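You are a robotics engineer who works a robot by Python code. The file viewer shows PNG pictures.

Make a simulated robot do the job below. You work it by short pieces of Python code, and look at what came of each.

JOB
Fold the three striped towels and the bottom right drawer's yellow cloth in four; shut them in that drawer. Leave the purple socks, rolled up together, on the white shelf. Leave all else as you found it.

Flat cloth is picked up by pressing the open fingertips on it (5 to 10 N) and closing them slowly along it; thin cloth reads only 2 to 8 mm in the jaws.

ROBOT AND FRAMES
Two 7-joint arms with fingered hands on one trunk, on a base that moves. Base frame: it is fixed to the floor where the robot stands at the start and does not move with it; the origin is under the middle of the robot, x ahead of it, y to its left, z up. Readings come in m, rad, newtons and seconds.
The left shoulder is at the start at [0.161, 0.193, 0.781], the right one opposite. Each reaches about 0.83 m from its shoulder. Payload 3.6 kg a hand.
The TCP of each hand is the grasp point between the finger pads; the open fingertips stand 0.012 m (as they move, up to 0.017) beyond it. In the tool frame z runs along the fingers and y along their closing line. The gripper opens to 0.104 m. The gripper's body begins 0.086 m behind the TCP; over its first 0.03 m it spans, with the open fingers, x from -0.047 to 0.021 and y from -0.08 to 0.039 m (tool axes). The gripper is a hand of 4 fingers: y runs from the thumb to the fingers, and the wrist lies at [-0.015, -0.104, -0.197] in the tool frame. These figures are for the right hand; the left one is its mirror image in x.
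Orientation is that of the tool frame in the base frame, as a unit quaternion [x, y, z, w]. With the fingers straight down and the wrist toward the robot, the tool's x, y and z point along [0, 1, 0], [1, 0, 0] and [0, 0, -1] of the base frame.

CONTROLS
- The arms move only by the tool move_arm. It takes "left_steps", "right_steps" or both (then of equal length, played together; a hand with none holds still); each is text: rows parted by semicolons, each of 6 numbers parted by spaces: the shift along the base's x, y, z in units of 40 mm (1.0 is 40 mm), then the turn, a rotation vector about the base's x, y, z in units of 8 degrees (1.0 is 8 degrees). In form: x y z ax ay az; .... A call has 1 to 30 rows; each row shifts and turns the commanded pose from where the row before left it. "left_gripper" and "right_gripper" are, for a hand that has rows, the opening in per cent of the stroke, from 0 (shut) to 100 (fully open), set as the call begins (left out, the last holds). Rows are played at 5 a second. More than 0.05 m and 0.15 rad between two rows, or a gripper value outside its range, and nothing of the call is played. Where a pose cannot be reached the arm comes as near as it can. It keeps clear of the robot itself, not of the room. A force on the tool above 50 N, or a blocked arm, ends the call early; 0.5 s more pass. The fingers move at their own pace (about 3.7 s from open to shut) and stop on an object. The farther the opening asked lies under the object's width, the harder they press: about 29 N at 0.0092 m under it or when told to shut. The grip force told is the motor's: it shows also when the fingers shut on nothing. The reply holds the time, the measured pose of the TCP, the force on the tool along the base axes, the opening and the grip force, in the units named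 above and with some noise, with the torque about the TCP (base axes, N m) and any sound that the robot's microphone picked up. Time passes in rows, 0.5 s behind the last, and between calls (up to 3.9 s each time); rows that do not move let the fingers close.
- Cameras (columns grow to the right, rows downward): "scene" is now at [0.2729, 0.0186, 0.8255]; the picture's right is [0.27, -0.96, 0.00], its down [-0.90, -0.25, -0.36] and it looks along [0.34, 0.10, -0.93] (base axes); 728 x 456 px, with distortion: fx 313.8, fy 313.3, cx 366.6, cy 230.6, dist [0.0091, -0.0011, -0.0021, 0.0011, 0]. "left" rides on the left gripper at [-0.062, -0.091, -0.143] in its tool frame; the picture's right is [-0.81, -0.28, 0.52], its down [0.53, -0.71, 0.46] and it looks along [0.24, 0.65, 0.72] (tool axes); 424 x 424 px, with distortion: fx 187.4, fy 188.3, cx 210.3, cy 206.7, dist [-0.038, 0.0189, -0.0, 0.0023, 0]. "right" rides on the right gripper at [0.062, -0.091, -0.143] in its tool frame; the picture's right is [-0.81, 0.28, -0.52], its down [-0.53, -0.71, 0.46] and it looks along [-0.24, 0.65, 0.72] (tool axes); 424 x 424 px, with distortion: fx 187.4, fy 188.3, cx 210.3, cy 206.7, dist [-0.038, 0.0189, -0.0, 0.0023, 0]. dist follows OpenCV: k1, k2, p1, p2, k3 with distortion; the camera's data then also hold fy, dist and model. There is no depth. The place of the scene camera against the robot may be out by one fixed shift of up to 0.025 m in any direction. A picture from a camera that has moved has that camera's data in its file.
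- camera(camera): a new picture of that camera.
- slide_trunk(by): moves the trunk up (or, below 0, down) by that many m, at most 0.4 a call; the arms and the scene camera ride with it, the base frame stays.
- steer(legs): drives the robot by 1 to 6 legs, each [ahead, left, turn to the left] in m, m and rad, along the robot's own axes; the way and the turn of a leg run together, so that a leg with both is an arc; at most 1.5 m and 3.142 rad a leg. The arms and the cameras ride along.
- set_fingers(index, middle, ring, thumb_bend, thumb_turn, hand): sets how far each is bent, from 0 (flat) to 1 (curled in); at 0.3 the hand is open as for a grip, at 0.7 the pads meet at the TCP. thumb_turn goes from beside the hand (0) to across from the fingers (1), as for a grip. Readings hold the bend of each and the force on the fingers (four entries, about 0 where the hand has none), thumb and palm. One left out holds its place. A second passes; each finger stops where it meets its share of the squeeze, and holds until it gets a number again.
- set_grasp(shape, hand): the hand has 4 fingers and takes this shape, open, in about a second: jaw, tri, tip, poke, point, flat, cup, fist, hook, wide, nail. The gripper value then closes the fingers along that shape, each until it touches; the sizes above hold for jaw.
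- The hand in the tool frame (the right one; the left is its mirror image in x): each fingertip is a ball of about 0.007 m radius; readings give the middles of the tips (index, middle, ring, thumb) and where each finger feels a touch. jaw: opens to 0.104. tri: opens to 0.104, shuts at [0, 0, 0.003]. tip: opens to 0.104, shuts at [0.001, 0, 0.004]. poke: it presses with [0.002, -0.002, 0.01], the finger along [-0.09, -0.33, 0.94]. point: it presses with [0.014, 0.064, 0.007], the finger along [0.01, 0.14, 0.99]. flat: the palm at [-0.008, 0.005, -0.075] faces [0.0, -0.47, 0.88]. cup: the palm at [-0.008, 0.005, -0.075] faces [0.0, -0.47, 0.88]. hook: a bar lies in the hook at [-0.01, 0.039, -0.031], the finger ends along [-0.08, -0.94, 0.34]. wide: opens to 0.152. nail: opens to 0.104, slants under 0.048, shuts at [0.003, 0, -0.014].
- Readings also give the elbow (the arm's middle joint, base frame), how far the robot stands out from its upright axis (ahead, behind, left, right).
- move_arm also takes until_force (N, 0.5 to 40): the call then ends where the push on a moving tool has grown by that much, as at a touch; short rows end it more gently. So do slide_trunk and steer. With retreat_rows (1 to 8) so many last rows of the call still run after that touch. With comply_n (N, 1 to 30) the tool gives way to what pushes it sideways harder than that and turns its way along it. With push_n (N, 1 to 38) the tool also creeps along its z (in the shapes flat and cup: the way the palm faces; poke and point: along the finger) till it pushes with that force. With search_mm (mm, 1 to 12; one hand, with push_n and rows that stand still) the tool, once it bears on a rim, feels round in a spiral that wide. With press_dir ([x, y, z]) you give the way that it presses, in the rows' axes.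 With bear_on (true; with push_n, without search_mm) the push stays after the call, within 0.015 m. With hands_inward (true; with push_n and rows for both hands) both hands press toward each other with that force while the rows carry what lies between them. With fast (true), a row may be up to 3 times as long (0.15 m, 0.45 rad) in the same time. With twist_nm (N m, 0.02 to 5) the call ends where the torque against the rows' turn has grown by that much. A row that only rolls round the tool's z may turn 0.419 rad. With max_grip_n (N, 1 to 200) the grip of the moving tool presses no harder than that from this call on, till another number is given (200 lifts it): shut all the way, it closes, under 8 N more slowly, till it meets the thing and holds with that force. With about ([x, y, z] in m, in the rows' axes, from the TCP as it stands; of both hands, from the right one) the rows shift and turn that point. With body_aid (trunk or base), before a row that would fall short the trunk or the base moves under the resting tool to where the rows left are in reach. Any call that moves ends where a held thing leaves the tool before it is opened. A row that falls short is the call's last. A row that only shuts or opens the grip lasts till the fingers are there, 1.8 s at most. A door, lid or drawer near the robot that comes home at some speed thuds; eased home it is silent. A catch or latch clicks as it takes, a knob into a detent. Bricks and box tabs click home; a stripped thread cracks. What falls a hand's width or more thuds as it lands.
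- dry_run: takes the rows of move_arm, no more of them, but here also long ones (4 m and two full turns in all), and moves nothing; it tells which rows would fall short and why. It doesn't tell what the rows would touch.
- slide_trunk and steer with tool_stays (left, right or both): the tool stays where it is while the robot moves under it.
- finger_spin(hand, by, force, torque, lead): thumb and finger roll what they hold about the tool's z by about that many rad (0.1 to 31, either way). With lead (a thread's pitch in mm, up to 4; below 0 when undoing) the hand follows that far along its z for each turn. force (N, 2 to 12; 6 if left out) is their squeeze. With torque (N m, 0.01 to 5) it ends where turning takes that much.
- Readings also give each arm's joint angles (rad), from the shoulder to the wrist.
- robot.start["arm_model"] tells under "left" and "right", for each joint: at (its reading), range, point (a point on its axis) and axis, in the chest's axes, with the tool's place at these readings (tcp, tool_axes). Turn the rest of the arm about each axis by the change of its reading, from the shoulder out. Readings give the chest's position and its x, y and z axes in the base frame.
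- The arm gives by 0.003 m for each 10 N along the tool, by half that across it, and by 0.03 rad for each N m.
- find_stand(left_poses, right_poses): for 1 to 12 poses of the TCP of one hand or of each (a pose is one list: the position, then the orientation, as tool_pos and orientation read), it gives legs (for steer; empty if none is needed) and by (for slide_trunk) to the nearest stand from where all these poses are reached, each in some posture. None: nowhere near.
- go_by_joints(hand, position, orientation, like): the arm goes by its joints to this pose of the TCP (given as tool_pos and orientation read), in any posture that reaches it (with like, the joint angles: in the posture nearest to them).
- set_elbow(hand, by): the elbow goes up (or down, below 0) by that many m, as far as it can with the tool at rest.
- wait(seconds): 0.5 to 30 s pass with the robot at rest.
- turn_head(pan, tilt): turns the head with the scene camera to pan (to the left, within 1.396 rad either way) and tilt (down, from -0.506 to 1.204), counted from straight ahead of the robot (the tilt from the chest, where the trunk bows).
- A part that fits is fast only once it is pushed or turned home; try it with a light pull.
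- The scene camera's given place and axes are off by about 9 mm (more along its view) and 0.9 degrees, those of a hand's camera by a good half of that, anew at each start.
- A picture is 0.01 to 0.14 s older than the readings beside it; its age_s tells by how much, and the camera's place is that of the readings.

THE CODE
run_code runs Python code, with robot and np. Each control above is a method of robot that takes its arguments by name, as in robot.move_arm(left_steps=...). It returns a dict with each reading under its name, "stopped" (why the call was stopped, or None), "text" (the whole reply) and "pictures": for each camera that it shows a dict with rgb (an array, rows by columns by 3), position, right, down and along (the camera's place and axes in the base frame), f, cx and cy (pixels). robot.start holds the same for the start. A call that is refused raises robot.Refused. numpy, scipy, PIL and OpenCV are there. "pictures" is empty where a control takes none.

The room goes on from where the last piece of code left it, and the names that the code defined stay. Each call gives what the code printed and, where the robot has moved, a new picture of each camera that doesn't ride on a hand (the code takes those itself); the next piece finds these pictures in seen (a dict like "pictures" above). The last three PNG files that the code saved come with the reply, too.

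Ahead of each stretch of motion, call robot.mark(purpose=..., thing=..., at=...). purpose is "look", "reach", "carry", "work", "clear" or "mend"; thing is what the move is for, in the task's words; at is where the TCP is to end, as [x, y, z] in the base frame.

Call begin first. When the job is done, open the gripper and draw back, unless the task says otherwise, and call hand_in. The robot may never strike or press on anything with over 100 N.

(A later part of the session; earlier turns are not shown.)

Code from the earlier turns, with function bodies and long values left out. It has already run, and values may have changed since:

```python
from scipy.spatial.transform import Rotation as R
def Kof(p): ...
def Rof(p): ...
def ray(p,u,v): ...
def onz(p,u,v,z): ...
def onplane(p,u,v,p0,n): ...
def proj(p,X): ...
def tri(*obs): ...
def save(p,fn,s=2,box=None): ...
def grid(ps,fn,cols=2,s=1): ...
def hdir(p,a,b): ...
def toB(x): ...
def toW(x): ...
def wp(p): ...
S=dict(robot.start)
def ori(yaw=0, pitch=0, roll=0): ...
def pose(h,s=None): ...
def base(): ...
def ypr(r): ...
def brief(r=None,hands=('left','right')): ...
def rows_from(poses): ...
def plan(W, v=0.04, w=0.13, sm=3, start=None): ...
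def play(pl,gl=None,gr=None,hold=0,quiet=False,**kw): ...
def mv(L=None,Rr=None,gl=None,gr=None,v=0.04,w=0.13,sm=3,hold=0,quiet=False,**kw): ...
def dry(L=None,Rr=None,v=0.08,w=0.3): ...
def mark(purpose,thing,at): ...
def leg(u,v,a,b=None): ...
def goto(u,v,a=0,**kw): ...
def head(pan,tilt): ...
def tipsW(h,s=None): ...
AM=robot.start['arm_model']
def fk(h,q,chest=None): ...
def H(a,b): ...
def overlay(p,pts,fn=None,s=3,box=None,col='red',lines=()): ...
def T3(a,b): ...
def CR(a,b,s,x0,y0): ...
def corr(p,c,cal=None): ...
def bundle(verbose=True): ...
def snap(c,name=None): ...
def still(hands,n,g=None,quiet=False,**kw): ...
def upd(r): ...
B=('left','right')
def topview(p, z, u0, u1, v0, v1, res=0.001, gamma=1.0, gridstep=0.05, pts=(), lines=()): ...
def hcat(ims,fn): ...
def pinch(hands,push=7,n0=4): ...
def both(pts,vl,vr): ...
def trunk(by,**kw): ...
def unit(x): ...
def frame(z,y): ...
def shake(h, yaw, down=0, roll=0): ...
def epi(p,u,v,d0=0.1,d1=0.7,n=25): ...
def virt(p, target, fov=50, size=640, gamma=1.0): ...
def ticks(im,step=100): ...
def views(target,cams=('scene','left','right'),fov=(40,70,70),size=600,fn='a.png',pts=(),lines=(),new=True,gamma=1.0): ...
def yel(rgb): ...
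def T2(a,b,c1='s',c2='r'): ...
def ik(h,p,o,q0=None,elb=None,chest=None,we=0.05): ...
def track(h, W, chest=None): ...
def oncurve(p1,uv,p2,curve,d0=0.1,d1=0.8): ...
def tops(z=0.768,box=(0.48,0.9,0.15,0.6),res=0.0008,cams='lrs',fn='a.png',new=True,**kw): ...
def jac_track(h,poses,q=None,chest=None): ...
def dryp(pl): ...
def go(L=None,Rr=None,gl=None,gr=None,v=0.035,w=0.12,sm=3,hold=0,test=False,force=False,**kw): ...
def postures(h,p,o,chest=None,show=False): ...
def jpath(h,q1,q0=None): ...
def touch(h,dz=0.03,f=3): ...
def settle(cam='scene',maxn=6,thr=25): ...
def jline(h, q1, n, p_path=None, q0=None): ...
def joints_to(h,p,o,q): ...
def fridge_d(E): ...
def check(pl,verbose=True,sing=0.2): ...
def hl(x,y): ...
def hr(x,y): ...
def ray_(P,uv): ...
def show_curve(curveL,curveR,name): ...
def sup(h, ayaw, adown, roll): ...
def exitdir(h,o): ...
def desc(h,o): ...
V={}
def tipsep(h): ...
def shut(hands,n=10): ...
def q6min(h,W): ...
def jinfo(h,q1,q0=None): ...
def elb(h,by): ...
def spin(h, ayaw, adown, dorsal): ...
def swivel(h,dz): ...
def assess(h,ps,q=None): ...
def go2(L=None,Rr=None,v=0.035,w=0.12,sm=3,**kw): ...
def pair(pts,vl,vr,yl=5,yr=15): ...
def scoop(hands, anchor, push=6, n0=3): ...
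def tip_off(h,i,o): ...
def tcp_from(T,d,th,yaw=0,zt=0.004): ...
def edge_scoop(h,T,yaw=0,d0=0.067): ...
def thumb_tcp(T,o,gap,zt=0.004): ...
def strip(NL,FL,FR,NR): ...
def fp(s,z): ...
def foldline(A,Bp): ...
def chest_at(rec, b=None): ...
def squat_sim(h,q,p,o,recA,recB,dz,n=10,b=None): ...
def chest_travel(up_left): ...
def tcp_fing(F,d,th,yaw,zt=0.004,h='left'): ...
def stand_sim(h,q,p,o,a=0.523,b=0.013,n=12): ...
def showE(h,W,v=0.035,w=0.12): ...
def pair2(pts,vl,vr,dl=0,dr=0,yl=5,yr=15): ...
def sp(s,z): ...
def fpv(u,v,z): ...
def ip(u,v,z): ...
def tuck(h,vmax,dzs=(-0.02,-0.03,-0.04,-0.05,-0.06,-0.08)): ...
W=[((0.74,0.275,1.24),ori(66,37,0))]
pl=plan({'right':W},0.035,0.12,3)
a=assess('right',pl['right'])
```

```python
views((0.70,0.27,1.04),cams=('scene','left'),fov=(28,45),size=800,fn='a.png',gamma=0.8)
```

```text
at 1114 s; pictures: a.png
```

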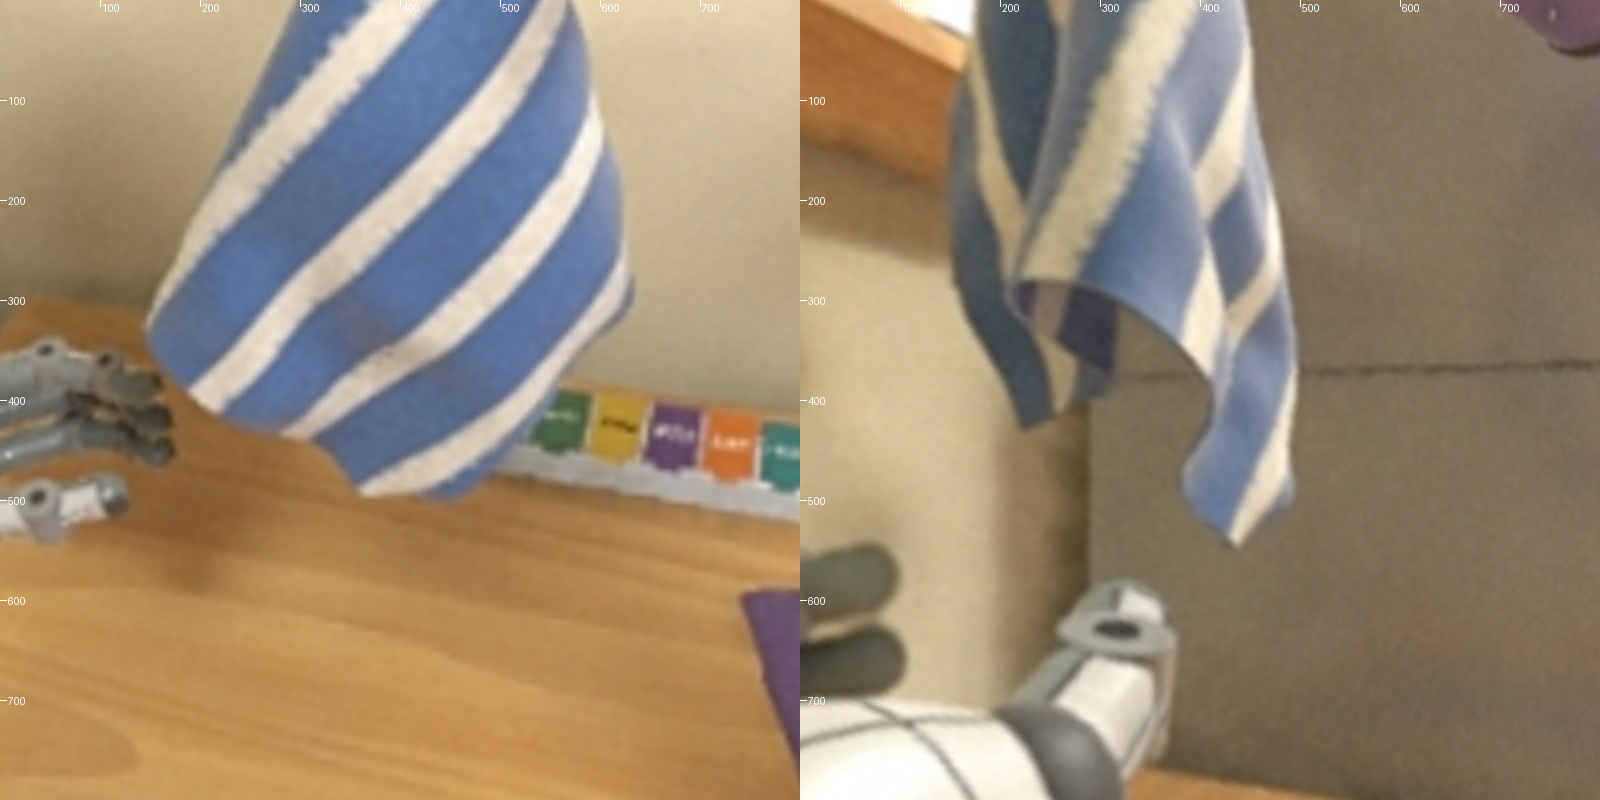

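```python
for a,b in [((362,494),(432,543)),((450,501),(493,500)),((450,501),(450,535)),((190,393),(385,340)),((216,412),(412,385)),((152,318),(250,278)),((340,462),(385,485))]:
    X,e=tri((V['s'],*a),(V['l'],*b)); print(a,b,X.round(3),e)
# curves in left
hem=[(215,283),(280,280),(340,305),(385,340),(412,385),(410,420),(385,470),(388,500),(432,543),(460,525),(494,500),(488,460),(497,380),(490,300),(475,220),(455,100)]
for px in [(450,501),(430,500),(400,494),(362,494),(340,462),(315,440),(480,485),(520,440),(560,380),(630,310)]:
    print(px,[(x.round(3).tolist(),d) for x,d in oncurve(V['s'],px,V['l'],hem)])
print(tipsW('left').round(3), V['l']['position'].round(3), V['s']['position'].round(3))
```

```text
(362, 494) (432, 543) [0.687 0.28  1.003] [0.0014, 0.0014]
(450, 501) (493, 500) [0.682 0.248 1.012] [0.0015, 0.0015]
(450, 501) (450, 535) [0.694 0.25  1.001] [0.0008, 0.0008]
(190, 393) (385, 340) [0.673 0.335 1.051] [0.0005, 0.0005]
(216, 412) (412, 385) [0.672 0.326 1.043] [0.0021, 0.0021]
(152, 318) (250, 278) [0.693 0.354 1.063] [0.0011, 0.0011]
(340, 462) (385, 485) [0.693 0.29  1.016] [0.0023, 0.0023]
(450, 501) [([0.697, 0.251, 0.999], np.float64(0.1)), ([0.681, 0.248, 1.015], np.float64(0.8))]
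(430, 500) [([0.695, 0.258, 1.0], np.float64(0.8)), ([0.679, 0.254, 1.016], np.float64(1.1))]
(400, 494) [([0.693, 0.268, 1.002], np.float64(0.6)), ([0.675, 0.264, 1.02], np.float64(1.3))]
(362, 494) [([0.672, 0.276, 1.021], np.float64(0.7)), ([0.688, 0.281, 1.004], np.float64(1.8))]
(340, 462) [([0.693, 0.29, 1.013], np.float64(0.9)), ([0.668, 0.282, 1.037], np.float64(1.0))]
(315, 440) [([0.689, 0.297, 1.025], np.float64(0.7)), ([0.665, 0.289, 1.048], np.float64(1.2))]
(480, 485) [([0.706, 0.242, 1.0], np.float64(0.6)), ([0.686, 0.238, 1.02], np.float64(0.9))]
(520, 440) [([0.723, 0.231, 1.01], np.float64(0.2)), ([0.688, 0.226, 1.042], np.float64(0.9))]
(560, 380) [([0.72, 0.218, 1.043], np.float64(1.0)), ([0.693, 0.215, 1.065], np.float64(1.0))]
(630, 310) [([0.739, 0.199, 1.062], np.float64(0.7)), ([0.703, 0.196, 1.09], np.float64(1.4))]
[[0.72  0.375 1.007]
 [0.72  0.372 0.989]
 [0.721 0.373 0.972]
 [0.669 0.369 0.999]] [0.585 0.511 1.035] [0.298 0.169 1.395]
at 1114 s; pictures: none, as the robot has not moved
```

```python
T=np.array([0.690,0.259,1.035])
for e in (35,45,55,65):
    o=shake('left',-88,-e,0); z=o.as_matrix()[:,2]
    print(e,desc('left',o))
    go(L=[(T-0.075*z+[0,0.01,0],o),(T,o)],test=True)
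print(S['left_joint angles'],AM['left']['range'])
```

```text
35 [-45. -27. 113.]
  l q [ 0.48 -0.12  0.42  1.07  1.94 -1.3  -0.06] |q6|>1.30 m j2 0.29 elb [0.32 0.33 1.01] vmax 0.42 zmin 1.01 
test True True
45 [-41. -34. 121.]
  l q [ 0.52 -0.16  0.48  0.93  2.03 -1.37 -0.1 ] |q6|>1.31 m j2 0.24 elb [0.33 0.32 1.02] vmax 0.42 zmin 1.02 
test True True
55 [-35. -41. 131.]
  l q [ 0.57 -0.19  0.53  0.77  2.13 -1.44 -0.13] |q6|>1.31 m j2 0.21 elb [0.35 0.31 1.03] vmax 0.42 zmin 1.02 
DRY: left hand would fall short: row 6, 7 (row 6: the arm is stretched; short by 0.004 m and 0.035 rad; another posture of the arm reaches the last pose; with body_aid the robot looks for a place from which the rows are in reach)
test True False
65 [-27. -46. 142.]
  l q [ 0.6  -0.13  0.27  0.6   2.52 -1.46 -0.23] |q6|>1.31 m j4 0.19 elb [0.36 0.32 1.03] vmax 0.42 zmin 1.02 ['REACH']
DRY: left hand would fall short: row 7, 8, 9 (row 7: the arm is stretched; short by 0.011 m and 0.105 rad; another posture of the arm reaches the last pose; with body_aid the robot looks for a place from which the rows are in reach)
test True False
[0.475, 0.192, 0.426, 1.08, 1.808, -1.295, -0.08] [[-1.15192, 2.96706], [-0.40143, 2.56563], [-2.56563, 2.56563], [0.03491, 2.51327], [-2.86234, 2.86234], [-2.00713, 2.00713], [-3.00197, 3.00197]]
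at 1114 s; pictures: scene
```

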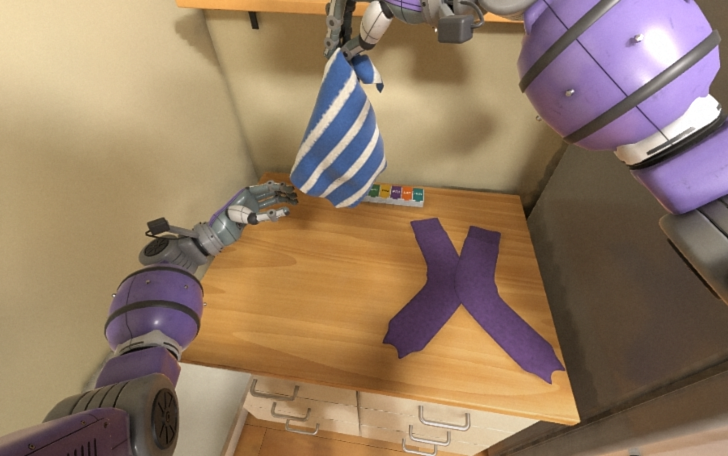

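```python
o=shake('left',-88,-47,0); z=o.as_matrix()[:,2]
mark('reach','blue striped towel, lowest corner',T)
go(L=[((0.692,0.325,0.975),shake('left',-87,-35,0)),(T-0.062*z+[0,-0.005,0],o)],v=0.025)
print('leant' in S['text'])
views((0.69,0.27,1.02),cams=('scene','left'),fov=(28,55),size=800,fn='a.png',gamma=0.8,pts=[T])
print(tipsW('left').round(3))
```

```text
l q [ 0.73  0.03  0.53  0.3   2.09 -1.61 -0.36] |q6|>1.31 m j4 0.27 elb [0.39 0.38 1.05] vmax 0.42 zmin 1.02 
t 1115.7 stopped None base [ 0.1874  0.165  -0.004 ] chest [0.1824 0.1645 1.3049] trunk [-0.523, 0.013]
  left [0.6883 0.2962 0.9893] ypr [-177.8  179.8  -43.2] F [-0.  -2.4 -0.6] gap 0.0348 grip 0.0 ff [0.0, 0.0, 0.0, 0.0, 0.1, 0.1] elb [0.39 0.38 1.05]
False
[[0.713 0.299 0.997]
 [0.714 0.286 0.985]
 [0.715 0.276 0.97 ]
 [0.662 0.293 0.991]]
at 1116 s; pictures: scene, a.png
```

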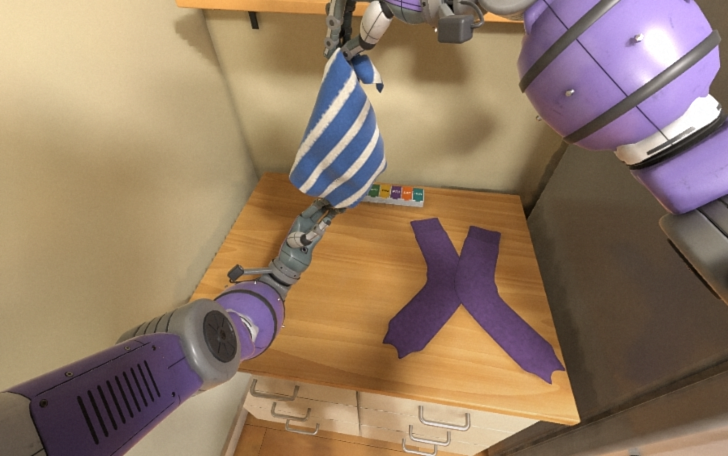

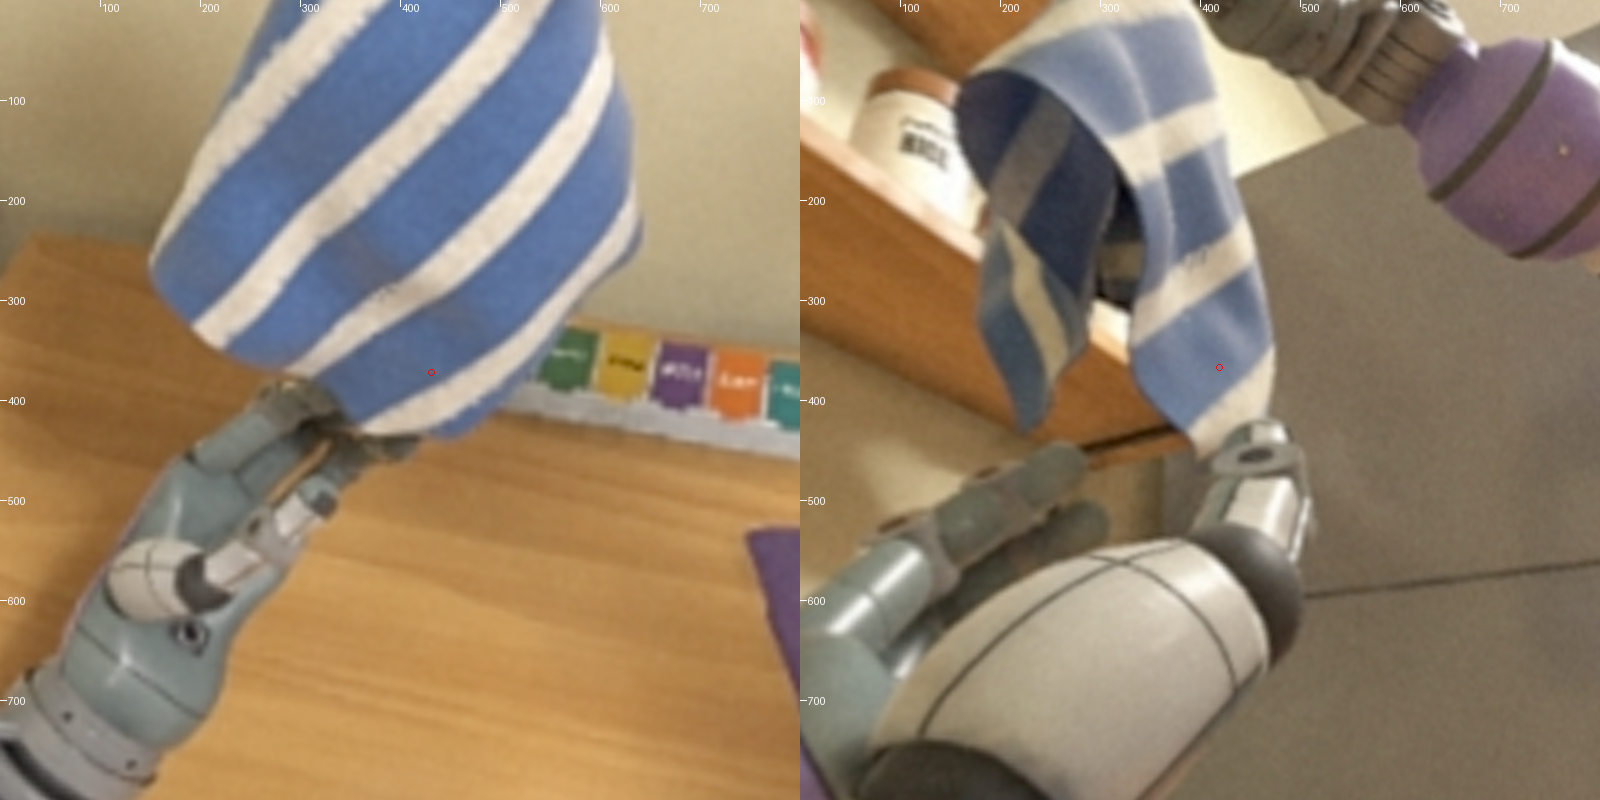

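```python
T=np.array([0.688,0.255,1.029])
go(L=[(T,o)],v=0.012)
views((0.69,0.26,1.03),cams=('scene','left'),fov=(28,55),size=800,fn='a.png',gamma=0.8,pts=[T])
print(tipsW('left').round(3))
```

```text
l q [ 0.54 -0.17  0.51  0.87  2.04 -1.4  -0.13] |q6|>1.40 m j2 0.23 elb [0.34 0.32 1.02] vmax 0.37 zmin 1.02 
t 1117.6 stopped None base [ 0.1874  0.165  -0.004 ] chest [0.1824 0.1644 1.3048] trunk [-0.523, 0.013]
  left [0.6879 0.2551 1.0286] ypr [-177.9  179.9  -43.1] F [-0.2 -2.5 -0.7] gap 0.0348 grip 0.1 ff [0.1, 0.0, 0.0, 0.0, 0.0, 0.0] elb [0.33 0.34 1.01]
[[0.713 0.258 1.036]
 [0.714 0.245 1.024]
 [0.715 0.235 1.01 ]
 [0.662 0.252 1.03 ]]
at 1118 s; pictures: scene, a.png
```

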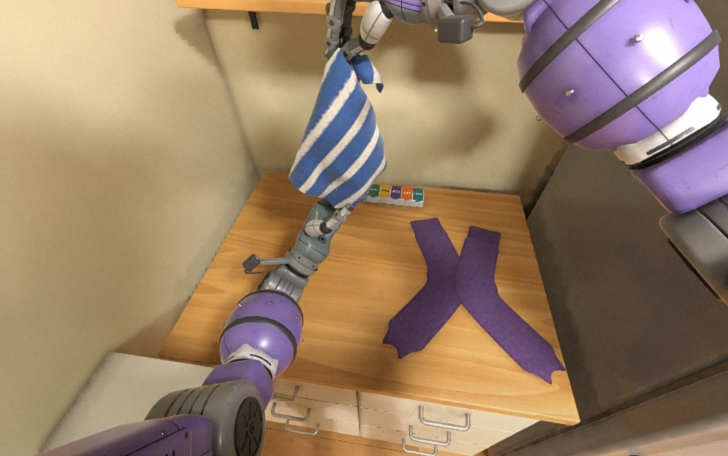

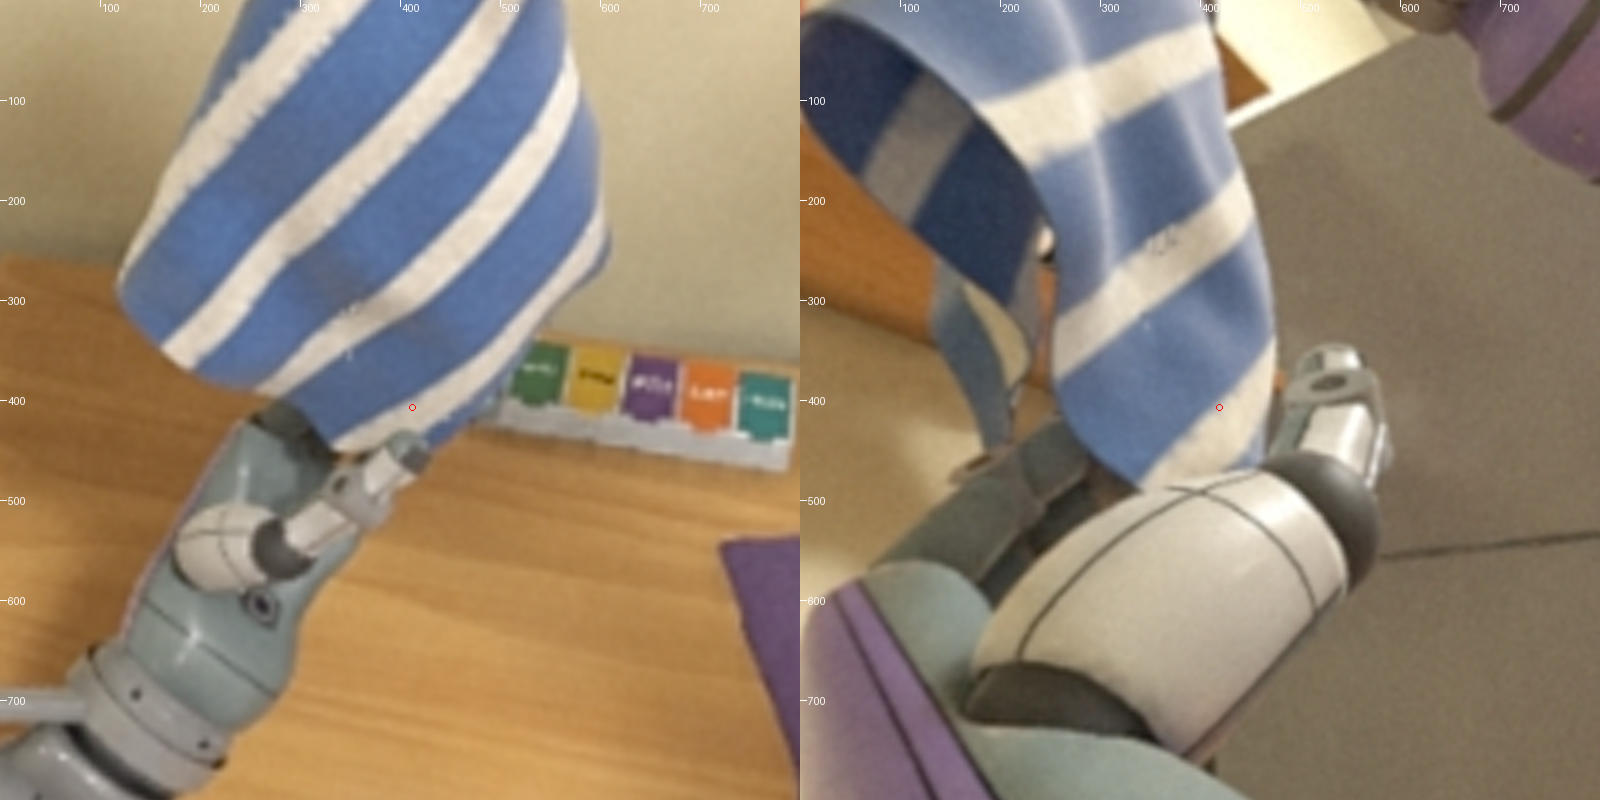

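```python
go(L=[(T+[0,0.003,0.005],o)],v=0.004,gl=0,hold=7,max_grip_n=200)
print(tipsep('left'))
views((0.69,0.26,1.05),cams=('scene','left'),fov=(32,65),size=700,fn='a.png',gamma=0.8)
```

```text
l q [ 0.49 -0.09  0.3   0.9   2.25 -1.31 -0.16] |q6|>1.31 m j2 0.31 elb [0.33 0.34 1.01] vmax 0.34 zmin 1.01 
t 1119.9 stopped None base [ 0.1874  0.165  -0.004 ] chest [0.1824 0.1644 1.3048] trunk [-0.523, 0.013]
  left [0.6888 0.2581 1.0345] ypr [-178.1 -179.7  -42.5] F [ 0.  -2.8 -0.6] gap 0.0 grip 29.1 ff [0.0, 0.0, 0.0, 0.1, 0.0, 0.0] elb [0.32 0.35 1.01]
[0.0112 0.0055 0.0062]
at 1120 s; pictures: scene, a.png
```

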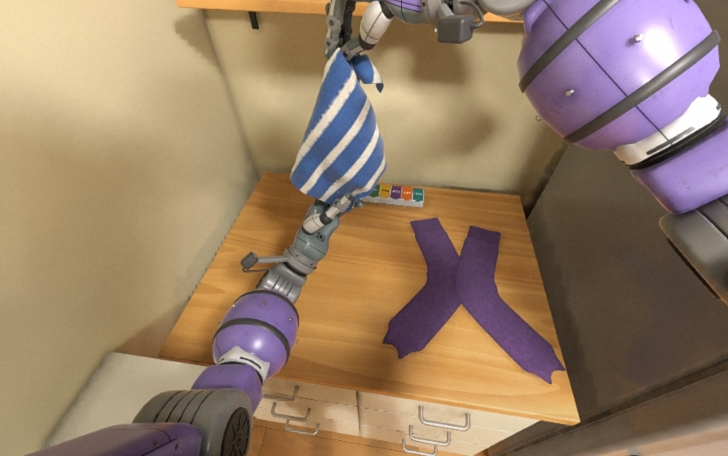

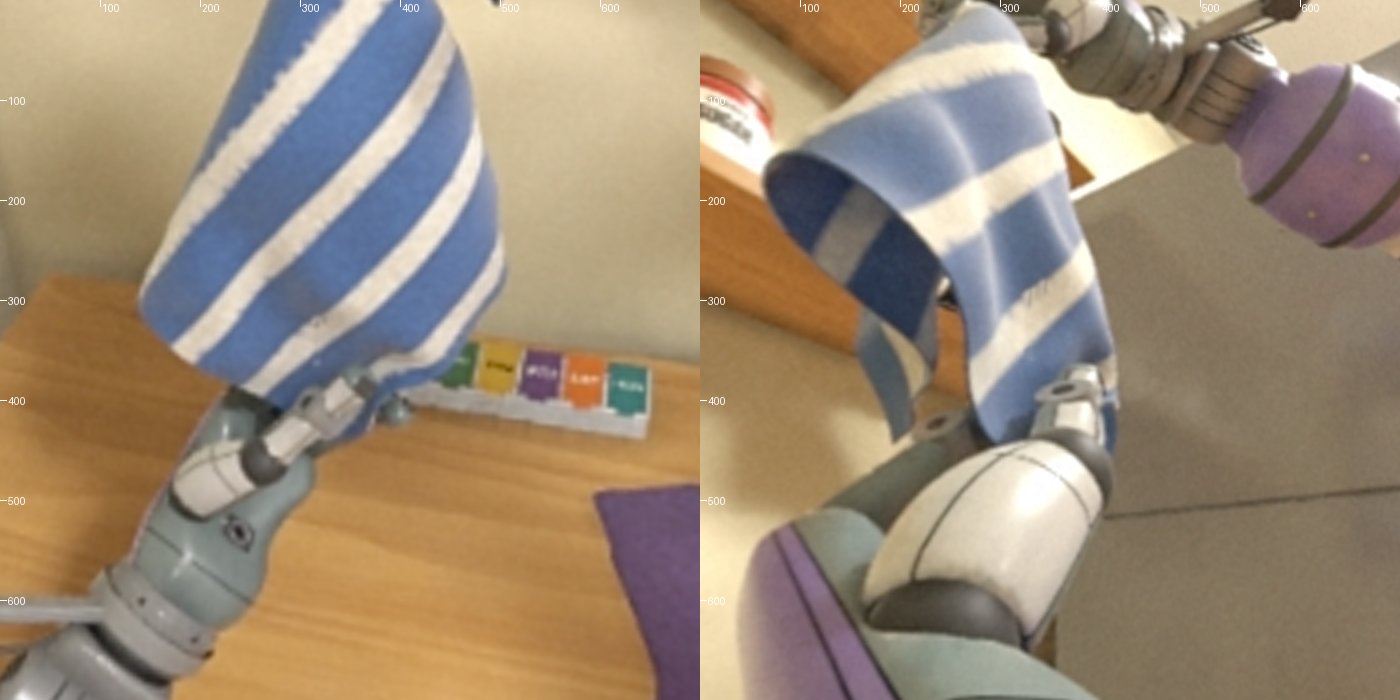

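```python
Lp=[((0.70,0.315,1.075),shake('left',-86,-12,0)),((0.725,0.335,1.125),shake('left',-80,35,0)),((0.75,0.32,1.165),ori(15,5,-15)),((0.765,0.30,1.18),ori(30,-3,3))]
Rp=[((0.735,0.215,1.225),ori(55,38)),((0.73,0.16,1.165),ori(45,40)),((0.725,0.15,1.10),ori(40,40,8)),((0.725,0.15,1.075),ori(35,40,15))]
pl=plan({'left':Lp,'right':Rp},0.03,0.12,3)
print([round(float(np.linalg.norm(a[0]-b[0])),3) for a,b in zip(pl['left'],pl['right'])])
go2(L=Lp,Rr=Rp,v=0.03,test=True)
for h in B: print(h,{k:(np.round(v,2)) for k,v in assess(h,pl[h]).items()})
```

```text
[0.212, 0.208, 0.201, 0.192, 0.186, 0.183, 0.18, 0.177, 0.173, 0.17, 0.168, 0.169, 0.172, 0.175, 0.175, 0.174, 0.173, 0.174, 0.177, 0.18, 0.183, 0.184, 0.185, 0.187, 0.187]
would lower right -0.069
  l q [ 1.54  0.36 -0.95  1.41  0.61 -1.94  1.14] |q6|>0.74 m j6 0.07 elb [0.5  0.44 1.26] vmax 0.58 zmin 1.01 
  r q [ 0.72  0.55 -0.68  1.86  0.61 -0.56  0.45] |q6|>0.56 m j4 0.62 elb [ 0.36 -0.18  1.08] fr 0.04 ['FRIDGE']
test False True
left {'vmax': np.float64(0.58), 'fr': np.float64(0.49), 'q6': np.float64(0.74), 'err': np.float64(0.0), 'q': array([ 1.54,  0.36, -0.95,  1.41,  0.61, -1.94,  1.14]), 'e': array([0.5 , 0.44, 1.26])}
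right {'vmax': np.float64(-0.11), 'fr': np.float64(0.04), 'q6': np.float64(0.56), 'err': np.float64(0.0), 'q': array([ 0.72,  0.55, -0.68,  1.86,  0.61, -0.56,  0.45]), 'e': array([ 0.36, -0.18,  1.08])}
at 1121 s; pictures: scene
```

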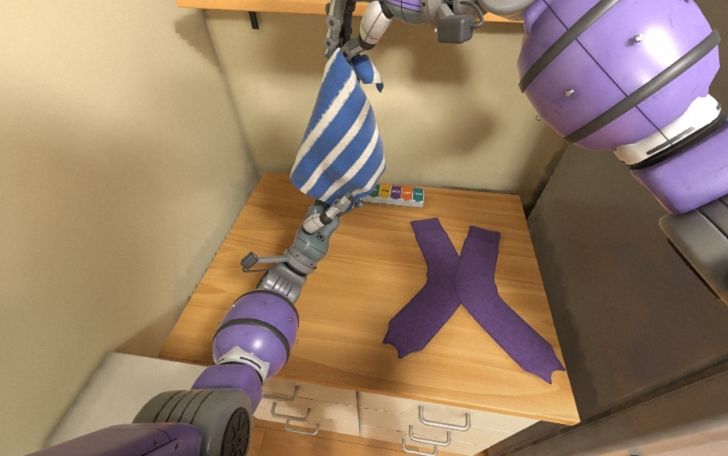

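```python
print(desc('right',pose('right')[1]),desc('right',shake('right',15,20,4)),desc('left',pose('left')[1]),desc('left',ori(38,-7,10)))
def hand(h,ayaw,adown,roll):
    # inverse of desc: hand axis yaw/down and roll (0 = back of the hand up)
    a=np.array([np.cos(np.radians(adown))*np.cos(np.radians(ayaw)),np.cos(np.radians(adown))*np.sin(np.radians(ayaw)),-np.sin(np.radians(adown))])
    n0=unit(np.array([0,0,1.])-a*a[2]); s=1 if h=='right' else -1
    n=R.from_rotvec(a*np.radians(roll)*s).apply(n0)
    return frame(0.799*a-0.602*n,0.602*a+0.799*n)
print(desc('right',hand('right',20,15,60)))
def show(W,v=0.03,dz={}):
    pl=plan(W,v,0.12,3)
    for h in pl:
        q=swivel(h,dz[h])[0] if h in dz else None
        print(h,{k:(np.round(x,2).tolist()) for k,x in assess(h,pl[h],q).items()})
    if len(pl)==2: d=[float(np.linalg.norm(a[0]-b[0])) for a,b in zip(pl['left'],pl['right'])]; print('dist',round(min(d),3),round(max(d),3))
    return pl
Lp=[((0.71,0.30,1.075),shake('left',-86,-12,0)),((0.745,0.305,1.12),shake('left',-80,35,0)),((0.775,0.29,1.16),ori(10,8,-15)),((0.785,0.275,1.18),ori(25,0,0))]
Rp=[((0.75,0.225,1.225),hand('right',48,12,15)),((0.76,0.16,1.17),hand('right',28,10,35)),((0.76,0.13,1.10),hand('right',12,12,55)),((0.75,0.125,1.06),hand('right',0,14,70))]
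for dz in ({},{'right':-0.05},{'right':-0.1,'left':-0.01}): show({'left':Lp,'right':Rp},dz=dz)
```

```text
[66. 16. -0.] [-23.  14.  75.] [-40. -36. 123.] [ 55.  59. -19.]
[20. 15. 60.]
left {'vmax': 0.56, 'fr': 0.47, 'q6': 0.71, 'err': 0.0, 'q': [1.53, 0.33, -0.94, 1.38, 0.57, -1.83, 1.1], 'e': [0.5, 0.43, 1.25]}
right {'vmax': 0.02, 'fr': 0.08, 'q6': 0.71, 'err': 0.0, 'q': [0.33, -0.15, -0.26, 1.88, -0.43, -0.77, 1.51], 'e': [0.28, 0.02, 1.0]}
dist 0.149 0.212
left {'vmax': 0.56, 'fr': 0.47, 'q6': 0.71, 'err': 0.0, 'q': [1.53, 0.33, -0.94, 1.38, 0.57, -1.83, 1.1], 'e': [0.5, 0.43, 1.25]}
right {'vmax': 0.09, 'fr': 0.16, 'q6': 0.67, 'err': 0.0, 'q': [0.29, -0.39, -0.08, 1.88, -0.32, -0.67, 1.14], 'e': [0.26, 0.09, 1.02]}
dist 0.149 0.212
left {'vmax': 0.58, 'fr': 0.47, 'q6': 0.61, 'err': 0.0, 'q': [1.57, 0.35, -1.02, 1.38, 0.64, -1.8, 1.15], 'e': [0.5, 0.44, 1.26]}
right {'vmax': 0.09, 'fr': 0.26, 'q6': 0.67, 'err': 0.0, 'q': [0.29, -0.39, -0.07, 1.88, -0.32, -0.67, 1.13], 'e': [0.26, 0.09, 1.02]}
dist 0.149 0.212
at 1121 s; pictures: none, as the robot has not moved
```

```python
Lp=[((0.72,0.29,1.075),shake('left',-84,-12,0)),((0.775,0.285,1.12),shake('left',-76,35,0)),((0.805,0.27,1.16),ori(16,8,-15)),((0.80,0.265,1.175),ori(28,0,0))]
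Rp=[((0.755,0.22,1.225),hand('right',48,12,15)),((0.775,0.15,1.17),hand('right',28,10,35)),((0.78,0.11,1.10),hand('right',12,12,55)),((0.77,0.11,1.06),hand('right',0,14,70))]
for dz in ({'right':-0.05},{'right':-0.06,'left':0.01}): show({'left':Lp,'right':Rp},dz=dz)
```

```text
left {'vmax': 0.54, 'fr': 0.46, 'q6': 0.63, 'err': 0.0, 'q': [1.54, 0.26, -0.95, 1.27, 0.53, -1.81, 1.12], 'e': [0.51, 0.41, 1.25]}
right {'vmax': 0.09, 'fr': 0.16, 'q6': 0.66, 'err': 0.0, 'q': [0.35, -0.38, -0.01, 1.82, -0.25, -0.66, 1.07], 'e': [0.28, 0.09, 1.02]}
dist 0.141 0.212
left {'vmax': 0.43, 'fr': 0.46, 'q6': 1.1, 'err': 0.0, 'q': [1.38, 0.09, -0.58, 1.27, 0.12, -1.89, 0.87], 'e': [0.5, 0.37, 1.21]}
right {'vmax': 0.09, 'fr': 0.19, 'q6': 0.66, 'err': 0.0, 'q': [0.35, -0.39, -0.0, 1.82, -0.25, -0.66, 1.06], 'e': [0.28, 0.09, 1.02]}
dist 0.141 0.212
at 1121 s; pictures: none, as the robot has not moved
```

```python
mark('work','blue striped towel: hang it from its corner',(0.80,0.265,1.175))
elb('right',-0.06)
pl=plan({'left':Lp,'right':Rp},0.03,0.12,3); n=len(pl['left']); print(n)
k=n//2-1
p1={h:pl[h][:k+1] for h in pl}; p2={h:pl[h][k:] for h in pl}
assert check(pl) and dryp(pl)
play(p1); print('leant' in S['text'])
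for h in p2: print(h,{kk:(np.round(x,2).tolist()) for kk,x in assess(h,p2[h]).items()})
```

```text
right elbow [ 0.478 -0.037  1.156] [1.183, 0.065, -0.466, 1.468, 1.145, -1.133, -0.41] None
25
  l q [ 1.54  0.26 -0.95  1.27  0.53 -1.81  1.12] |q6|>0.63 m j6 0.20 elb [0.51 0.41 1.26] vmax 0.54 zmin 1.01 
  r q [ 0.35 -0.4   0.01  1.82 -0.24 -0.65  1.04] |q6|>0.65 m j2 0.00 elb [0.28 0.09 1.02] fr 0.17 
t 1125.0 stopped None base [ 0.1874  0.165  -0.004 ] chest [0.1823 0.1645 1.3049] trunk [-0.523, 0.013]
  left [0.7555 0.2876 1.1039] ypr [ 13.1  -2.1 -71.6] F [-0.9 -1.1 -1.7] gap 0.0 grip 29.4 ff [0.0, 0.1, 0.1, 0.0, 0.0, 0.0] elb [0.35 0.54 1.09]
  right [0.7684 0.1753 1.1904] ypr [29.8 41.7 27.4] F [-1.6  0.7  1.8] gap 0.0 grip 28.6 ff [0.0, 0.1, 0.0, 0.0, 0.0, 0.0] elb [ 0.41 -0.09  1.08]
False
left {'vmax': 0.54, 'fr': 0.46, 'q6': 0.72, 'err': 0.0, 'q': [1.55, 0.26, -0.96, 1.27, 0.54, -1.8, 1.13], 'e': [0.51, 0.41, 1.26]}
right {'vmax': 0.08, 'fr': 0.14, 'q6': 0.67, 'err': 0.0, 'q': [0.35, -0.36, -0.02, 1.82, -0.26, -0.67, 1.1], 'e': [0.28, 0.08, 1.02]}
at 1125 s; pictures: scene
```

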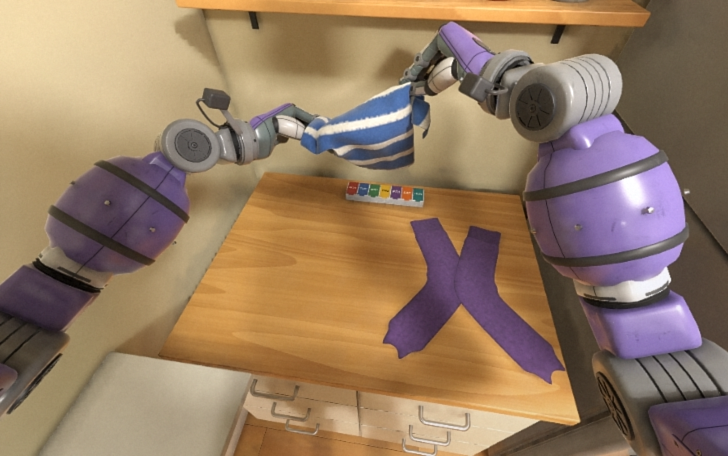

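```python
play(p2,gr=38); print('leant' in S['text'])
views((0.79,0.25,1.02),fov=(60,100,100),size=600,fn='a.png')
```

```text
t 1128.7 stopped None base [ 0.1874  0.165  -0.004 ] chest [0.1821 0.1646 1.305 ] trunk [-0.523, 0.013]
  left [0.7999 0.2654 1.1749] ypr [27.7 -0.   0.3] F [ 0.5  0.6 -0.5] gap 0.0 grip 29.0 ff [0.1, 0.0, 0.0, 0.0, 0.1, 0.0] elb [0.51 0.41 1.26]
  right [0.7703 0.1096 1.0609] ypr [-33.4  17.3  65.7] F [-2.3  1.6  2.2] gap 0.0398 grip 0.2 ff [0.0, 0.0, 0.0, 0.0, 0.0, 0.0] elb [ 0.31 -0.05  1.01]
False
at 1129 s; pictures: scene, a.png
```

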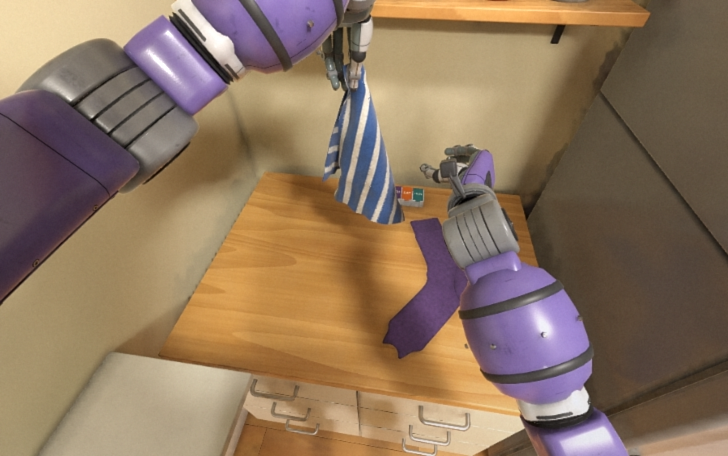

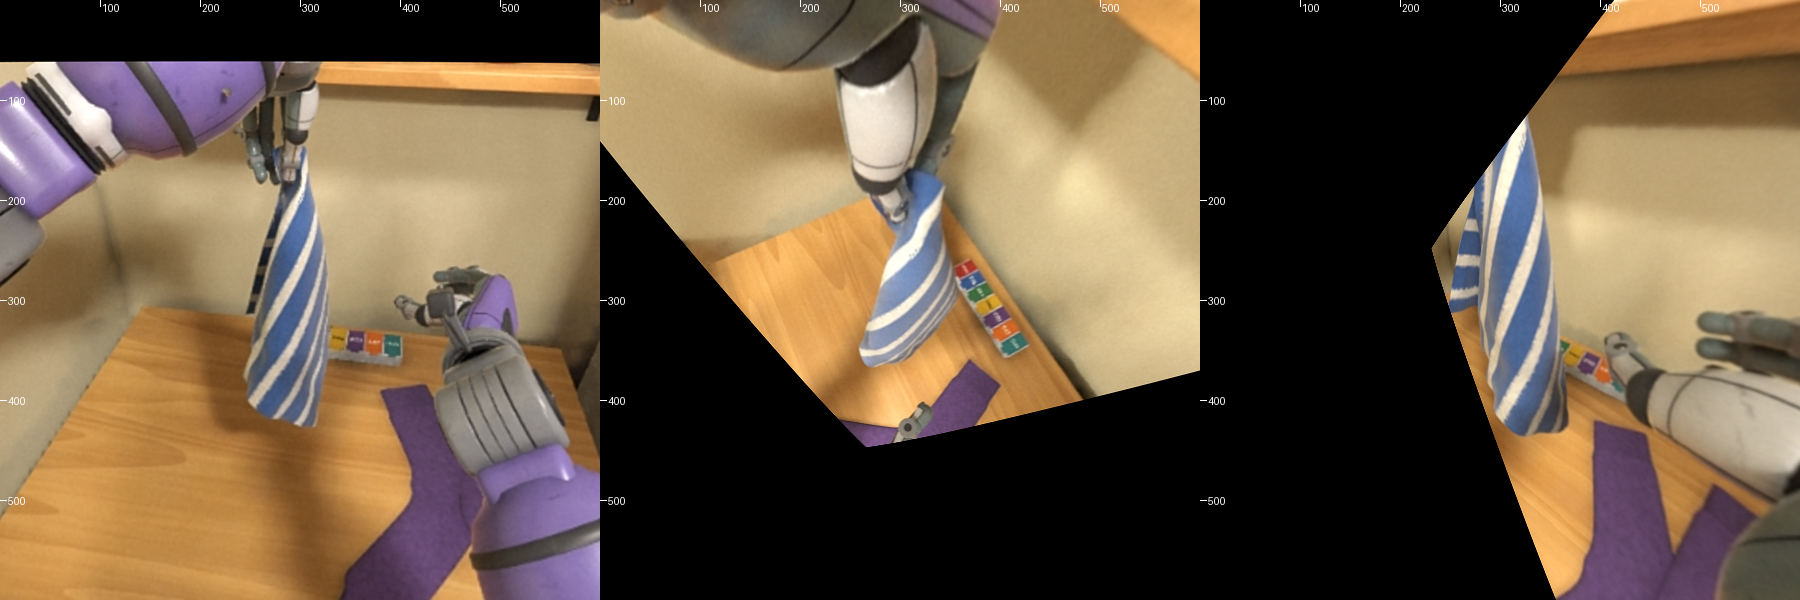

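```python
mark('reach','blue striped towel, second corner',(0.70,0.16,0.96))
go2(Rr=[((0.70,0.15,0.96),shake('right',15,20,8))],v=0.025,gr=32)
settle()
views((0.79,0.26,1.0),fov=(45,70,90),size=650,fn='a.png',gamma=0.8)
```

```text
r q [ 0.19 -0.24 -0.49  1.54 -1.46 -0.91  2.54] |q6|>0.81 m j2 0.16 elb [0.23 0.06 1.  ] fr 0.22 
t 1131.9 stopped None base [ 0.1874  0.165  -0.004 ] chest [0.1818 0.1644 1.3053] trunk [-0.523, 0.013]
  right [0.7002 0.1505 0.9599] ypr [-52.5  20.8  68.5] F [-1.4  0.4  1.8] gap 0.0343 grip 0.1 ff [0.1, 0.1, 0.1, 0.0, 0.0, 0.0] elb [ 0.27 -0.    1.  ]
moving px 1406
moving px 526
moving px 602
moving px 119
moving px 0
at 1137 s; pictures: scene, a.png
```

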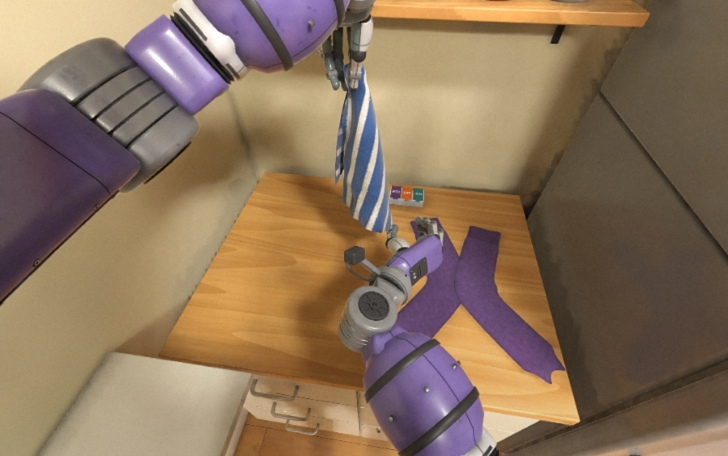

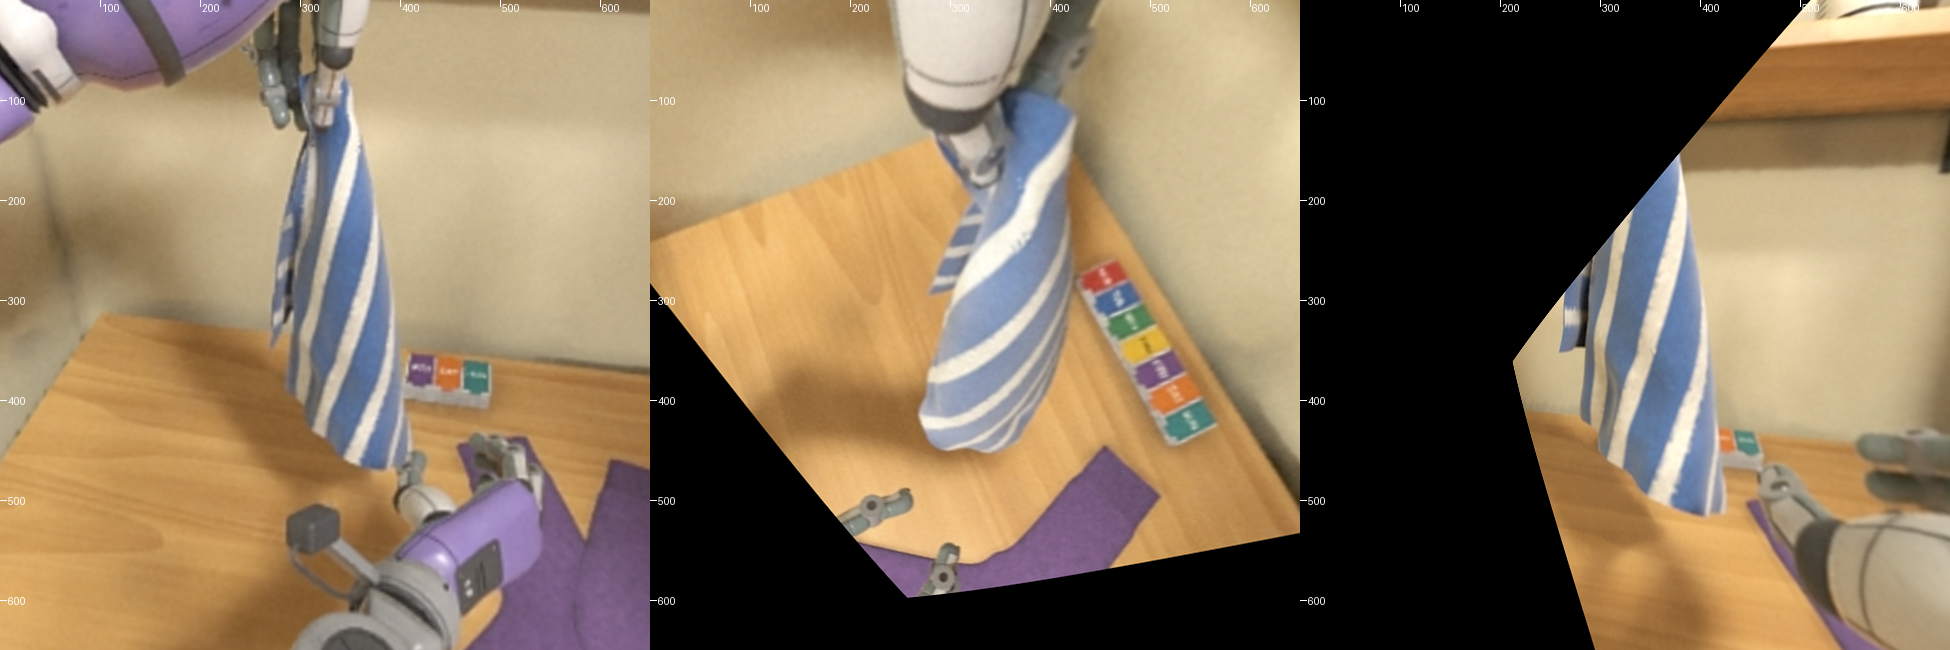

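```python
views((0.81,0.29,0.95),fov=(24,40,50),size=650,fn='a.png',gamma=0.7)
```

```text
at 1137 s; pictures: a.png
```

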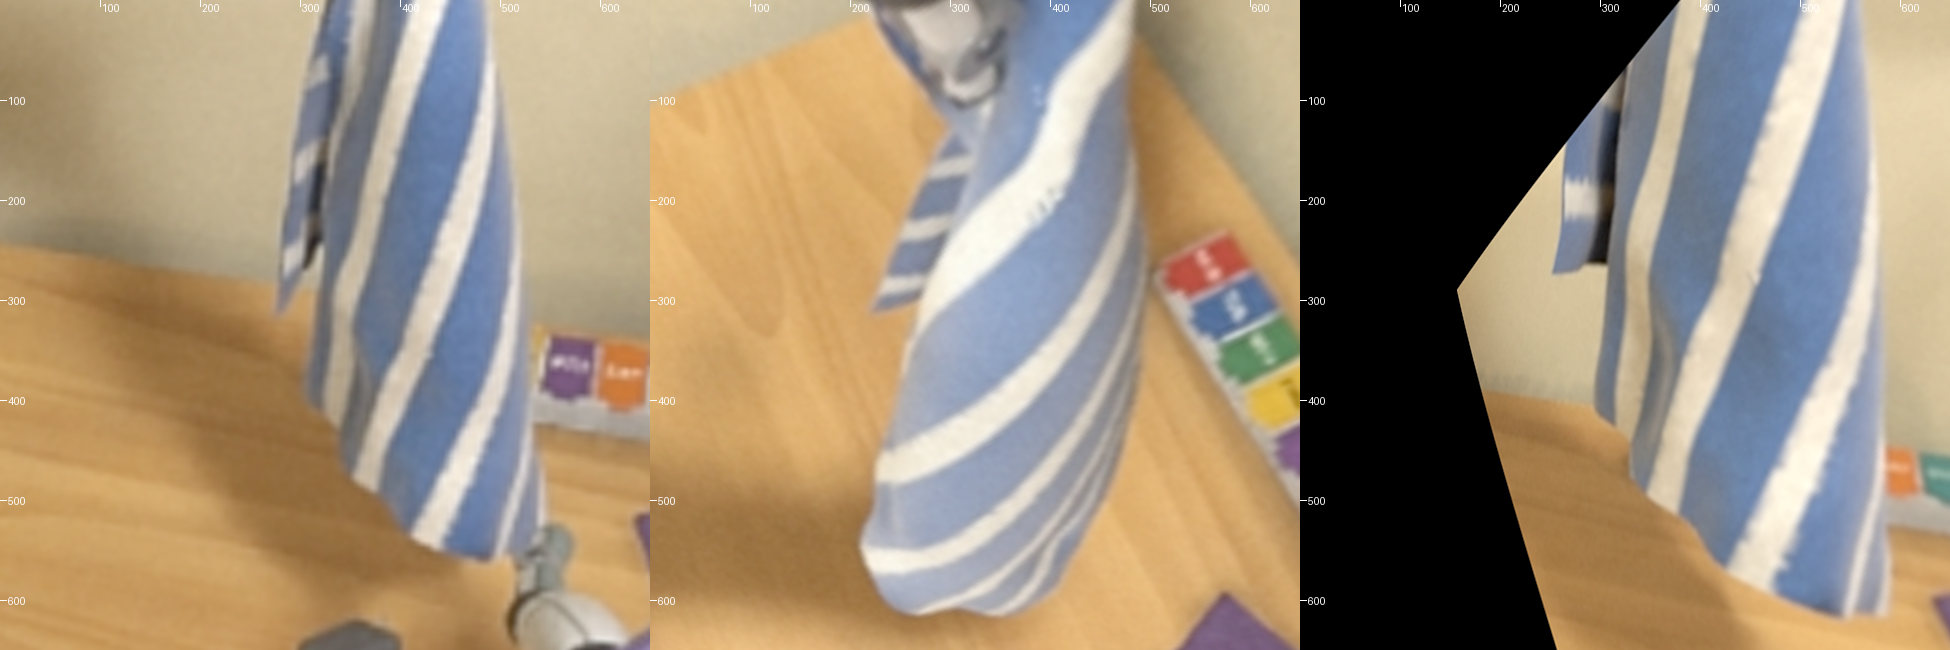

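```python
print('hem corner',tri((V['s'],277,317),(V['l'],222,311),(V['r'],252,273)))
print('side corner',tri((V['s'],305,400),(V['r'],296,412)))
print('stripe B end',tri((V['s'],365,485),(V['r'],362,508),(V['l'],228,468)))
print('stripe C end',tri((V['s'],428,545),(V['r'],452,582),(V['l'],215,558)))
print('stripe D end',tri((V['s'],503,556),(V['r'],550,615),(V['l'],272,613)))
print('hem stripe',tri((V['s'],284,262),(V['l'],232,290),(V['r'],264,198)))
print(V['r']['position'],V['l']['position'])
```

```text
hem corner (array([0.7705, 0.3023, 0.9836]), [0.0013, 0.0001, 0.0013])
side corner (array([0.7893, 0.2948, 0.921 ]), [0.0006, 0.0006])
stripe B end (array([0.7463, 0.2584, 0.9165]), [0.0018, 0.0014, 0.0012])
stripe C end (array([0.7243, 0.2264, 0.9121]), [0.001, 0.0003, 0.0008])
stripe D end (array([0.7366, 0.1963, 0.8975]), [0.0022, 0.002, 0.0004])
hem stripe (array([0.7759, 0.2993, 1.0081]), [0.0014, 0.0012, 0.0014])
[0.5645 0.2177 1.0574] [0.7472 0.1666 1.3134]
at 1137 s; pictures: none, as the robot has not moved
```

```python
for y,p,r in [(-35,15,40),(-20,20,40),(-10,25,35),(-35,25,45),(0,25,30)]:
    o=ori(y,p,r); print((y,p,r),desc('left',o),end=' ')
    show({'left':[((0.79,0.30,1.17),o)]})
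```

```text
(-35, 15, 40) [ -8.  28. -47.] left {'vmax': 0.54, 'fr': 0.46, 'q6': 1.14, 'err': 0.0, 'q': [1.48, 0.73, -1.21, 1.83, 0.54, -1.14, 0.2], 'e': [0.45, 0.54, 1.25]}
(-20, 20, 40) [  3.  25. -45.] left {'vmax': 0.52, 'fr': 0.46, 'q6': 1.32, 'err': 0.0, 'q': [1.5, 0.66, -1.27, 1.84, 0.36, -1.32, 0.45], 'e': [0.46, 0.52, 1.25]}
(-10, 25, 35) [  7.  23. -38.] left {'vmax': 0.52, 'fr': 0.46, 'q6': 1.39, 'err': 0.0, 'q': [1.48, 0.63, -1.28, 1.84, 0.28, -1.39, 0.62], 'e': [0.47, 0.52, 1.24]}
(-35, 25, 45) [-14.  19. -49.] left {'vmax': 0.57, 'fr': 0.46, 'q6': 0.92, 'err': 0.0, 'q': [1.44, 0.83, -1.27, 1.91, 0.39, -0.92, 0.25], 'e': [0.43, 0.57, 1.24]}
(0, 25, 30) [ 15.  24. -33.] left {'vmax': 0.5, 'fr': 0.45, 'q6': 1.53, 'err': 0.0, 'q': [1.5, 0.56, -1.27, 1.78, 0.26, -1.53, 0.75], 'e': [0.48, 0.5, 1.24]}
at 1137 s; pictures: none, as the robot has not moved
```

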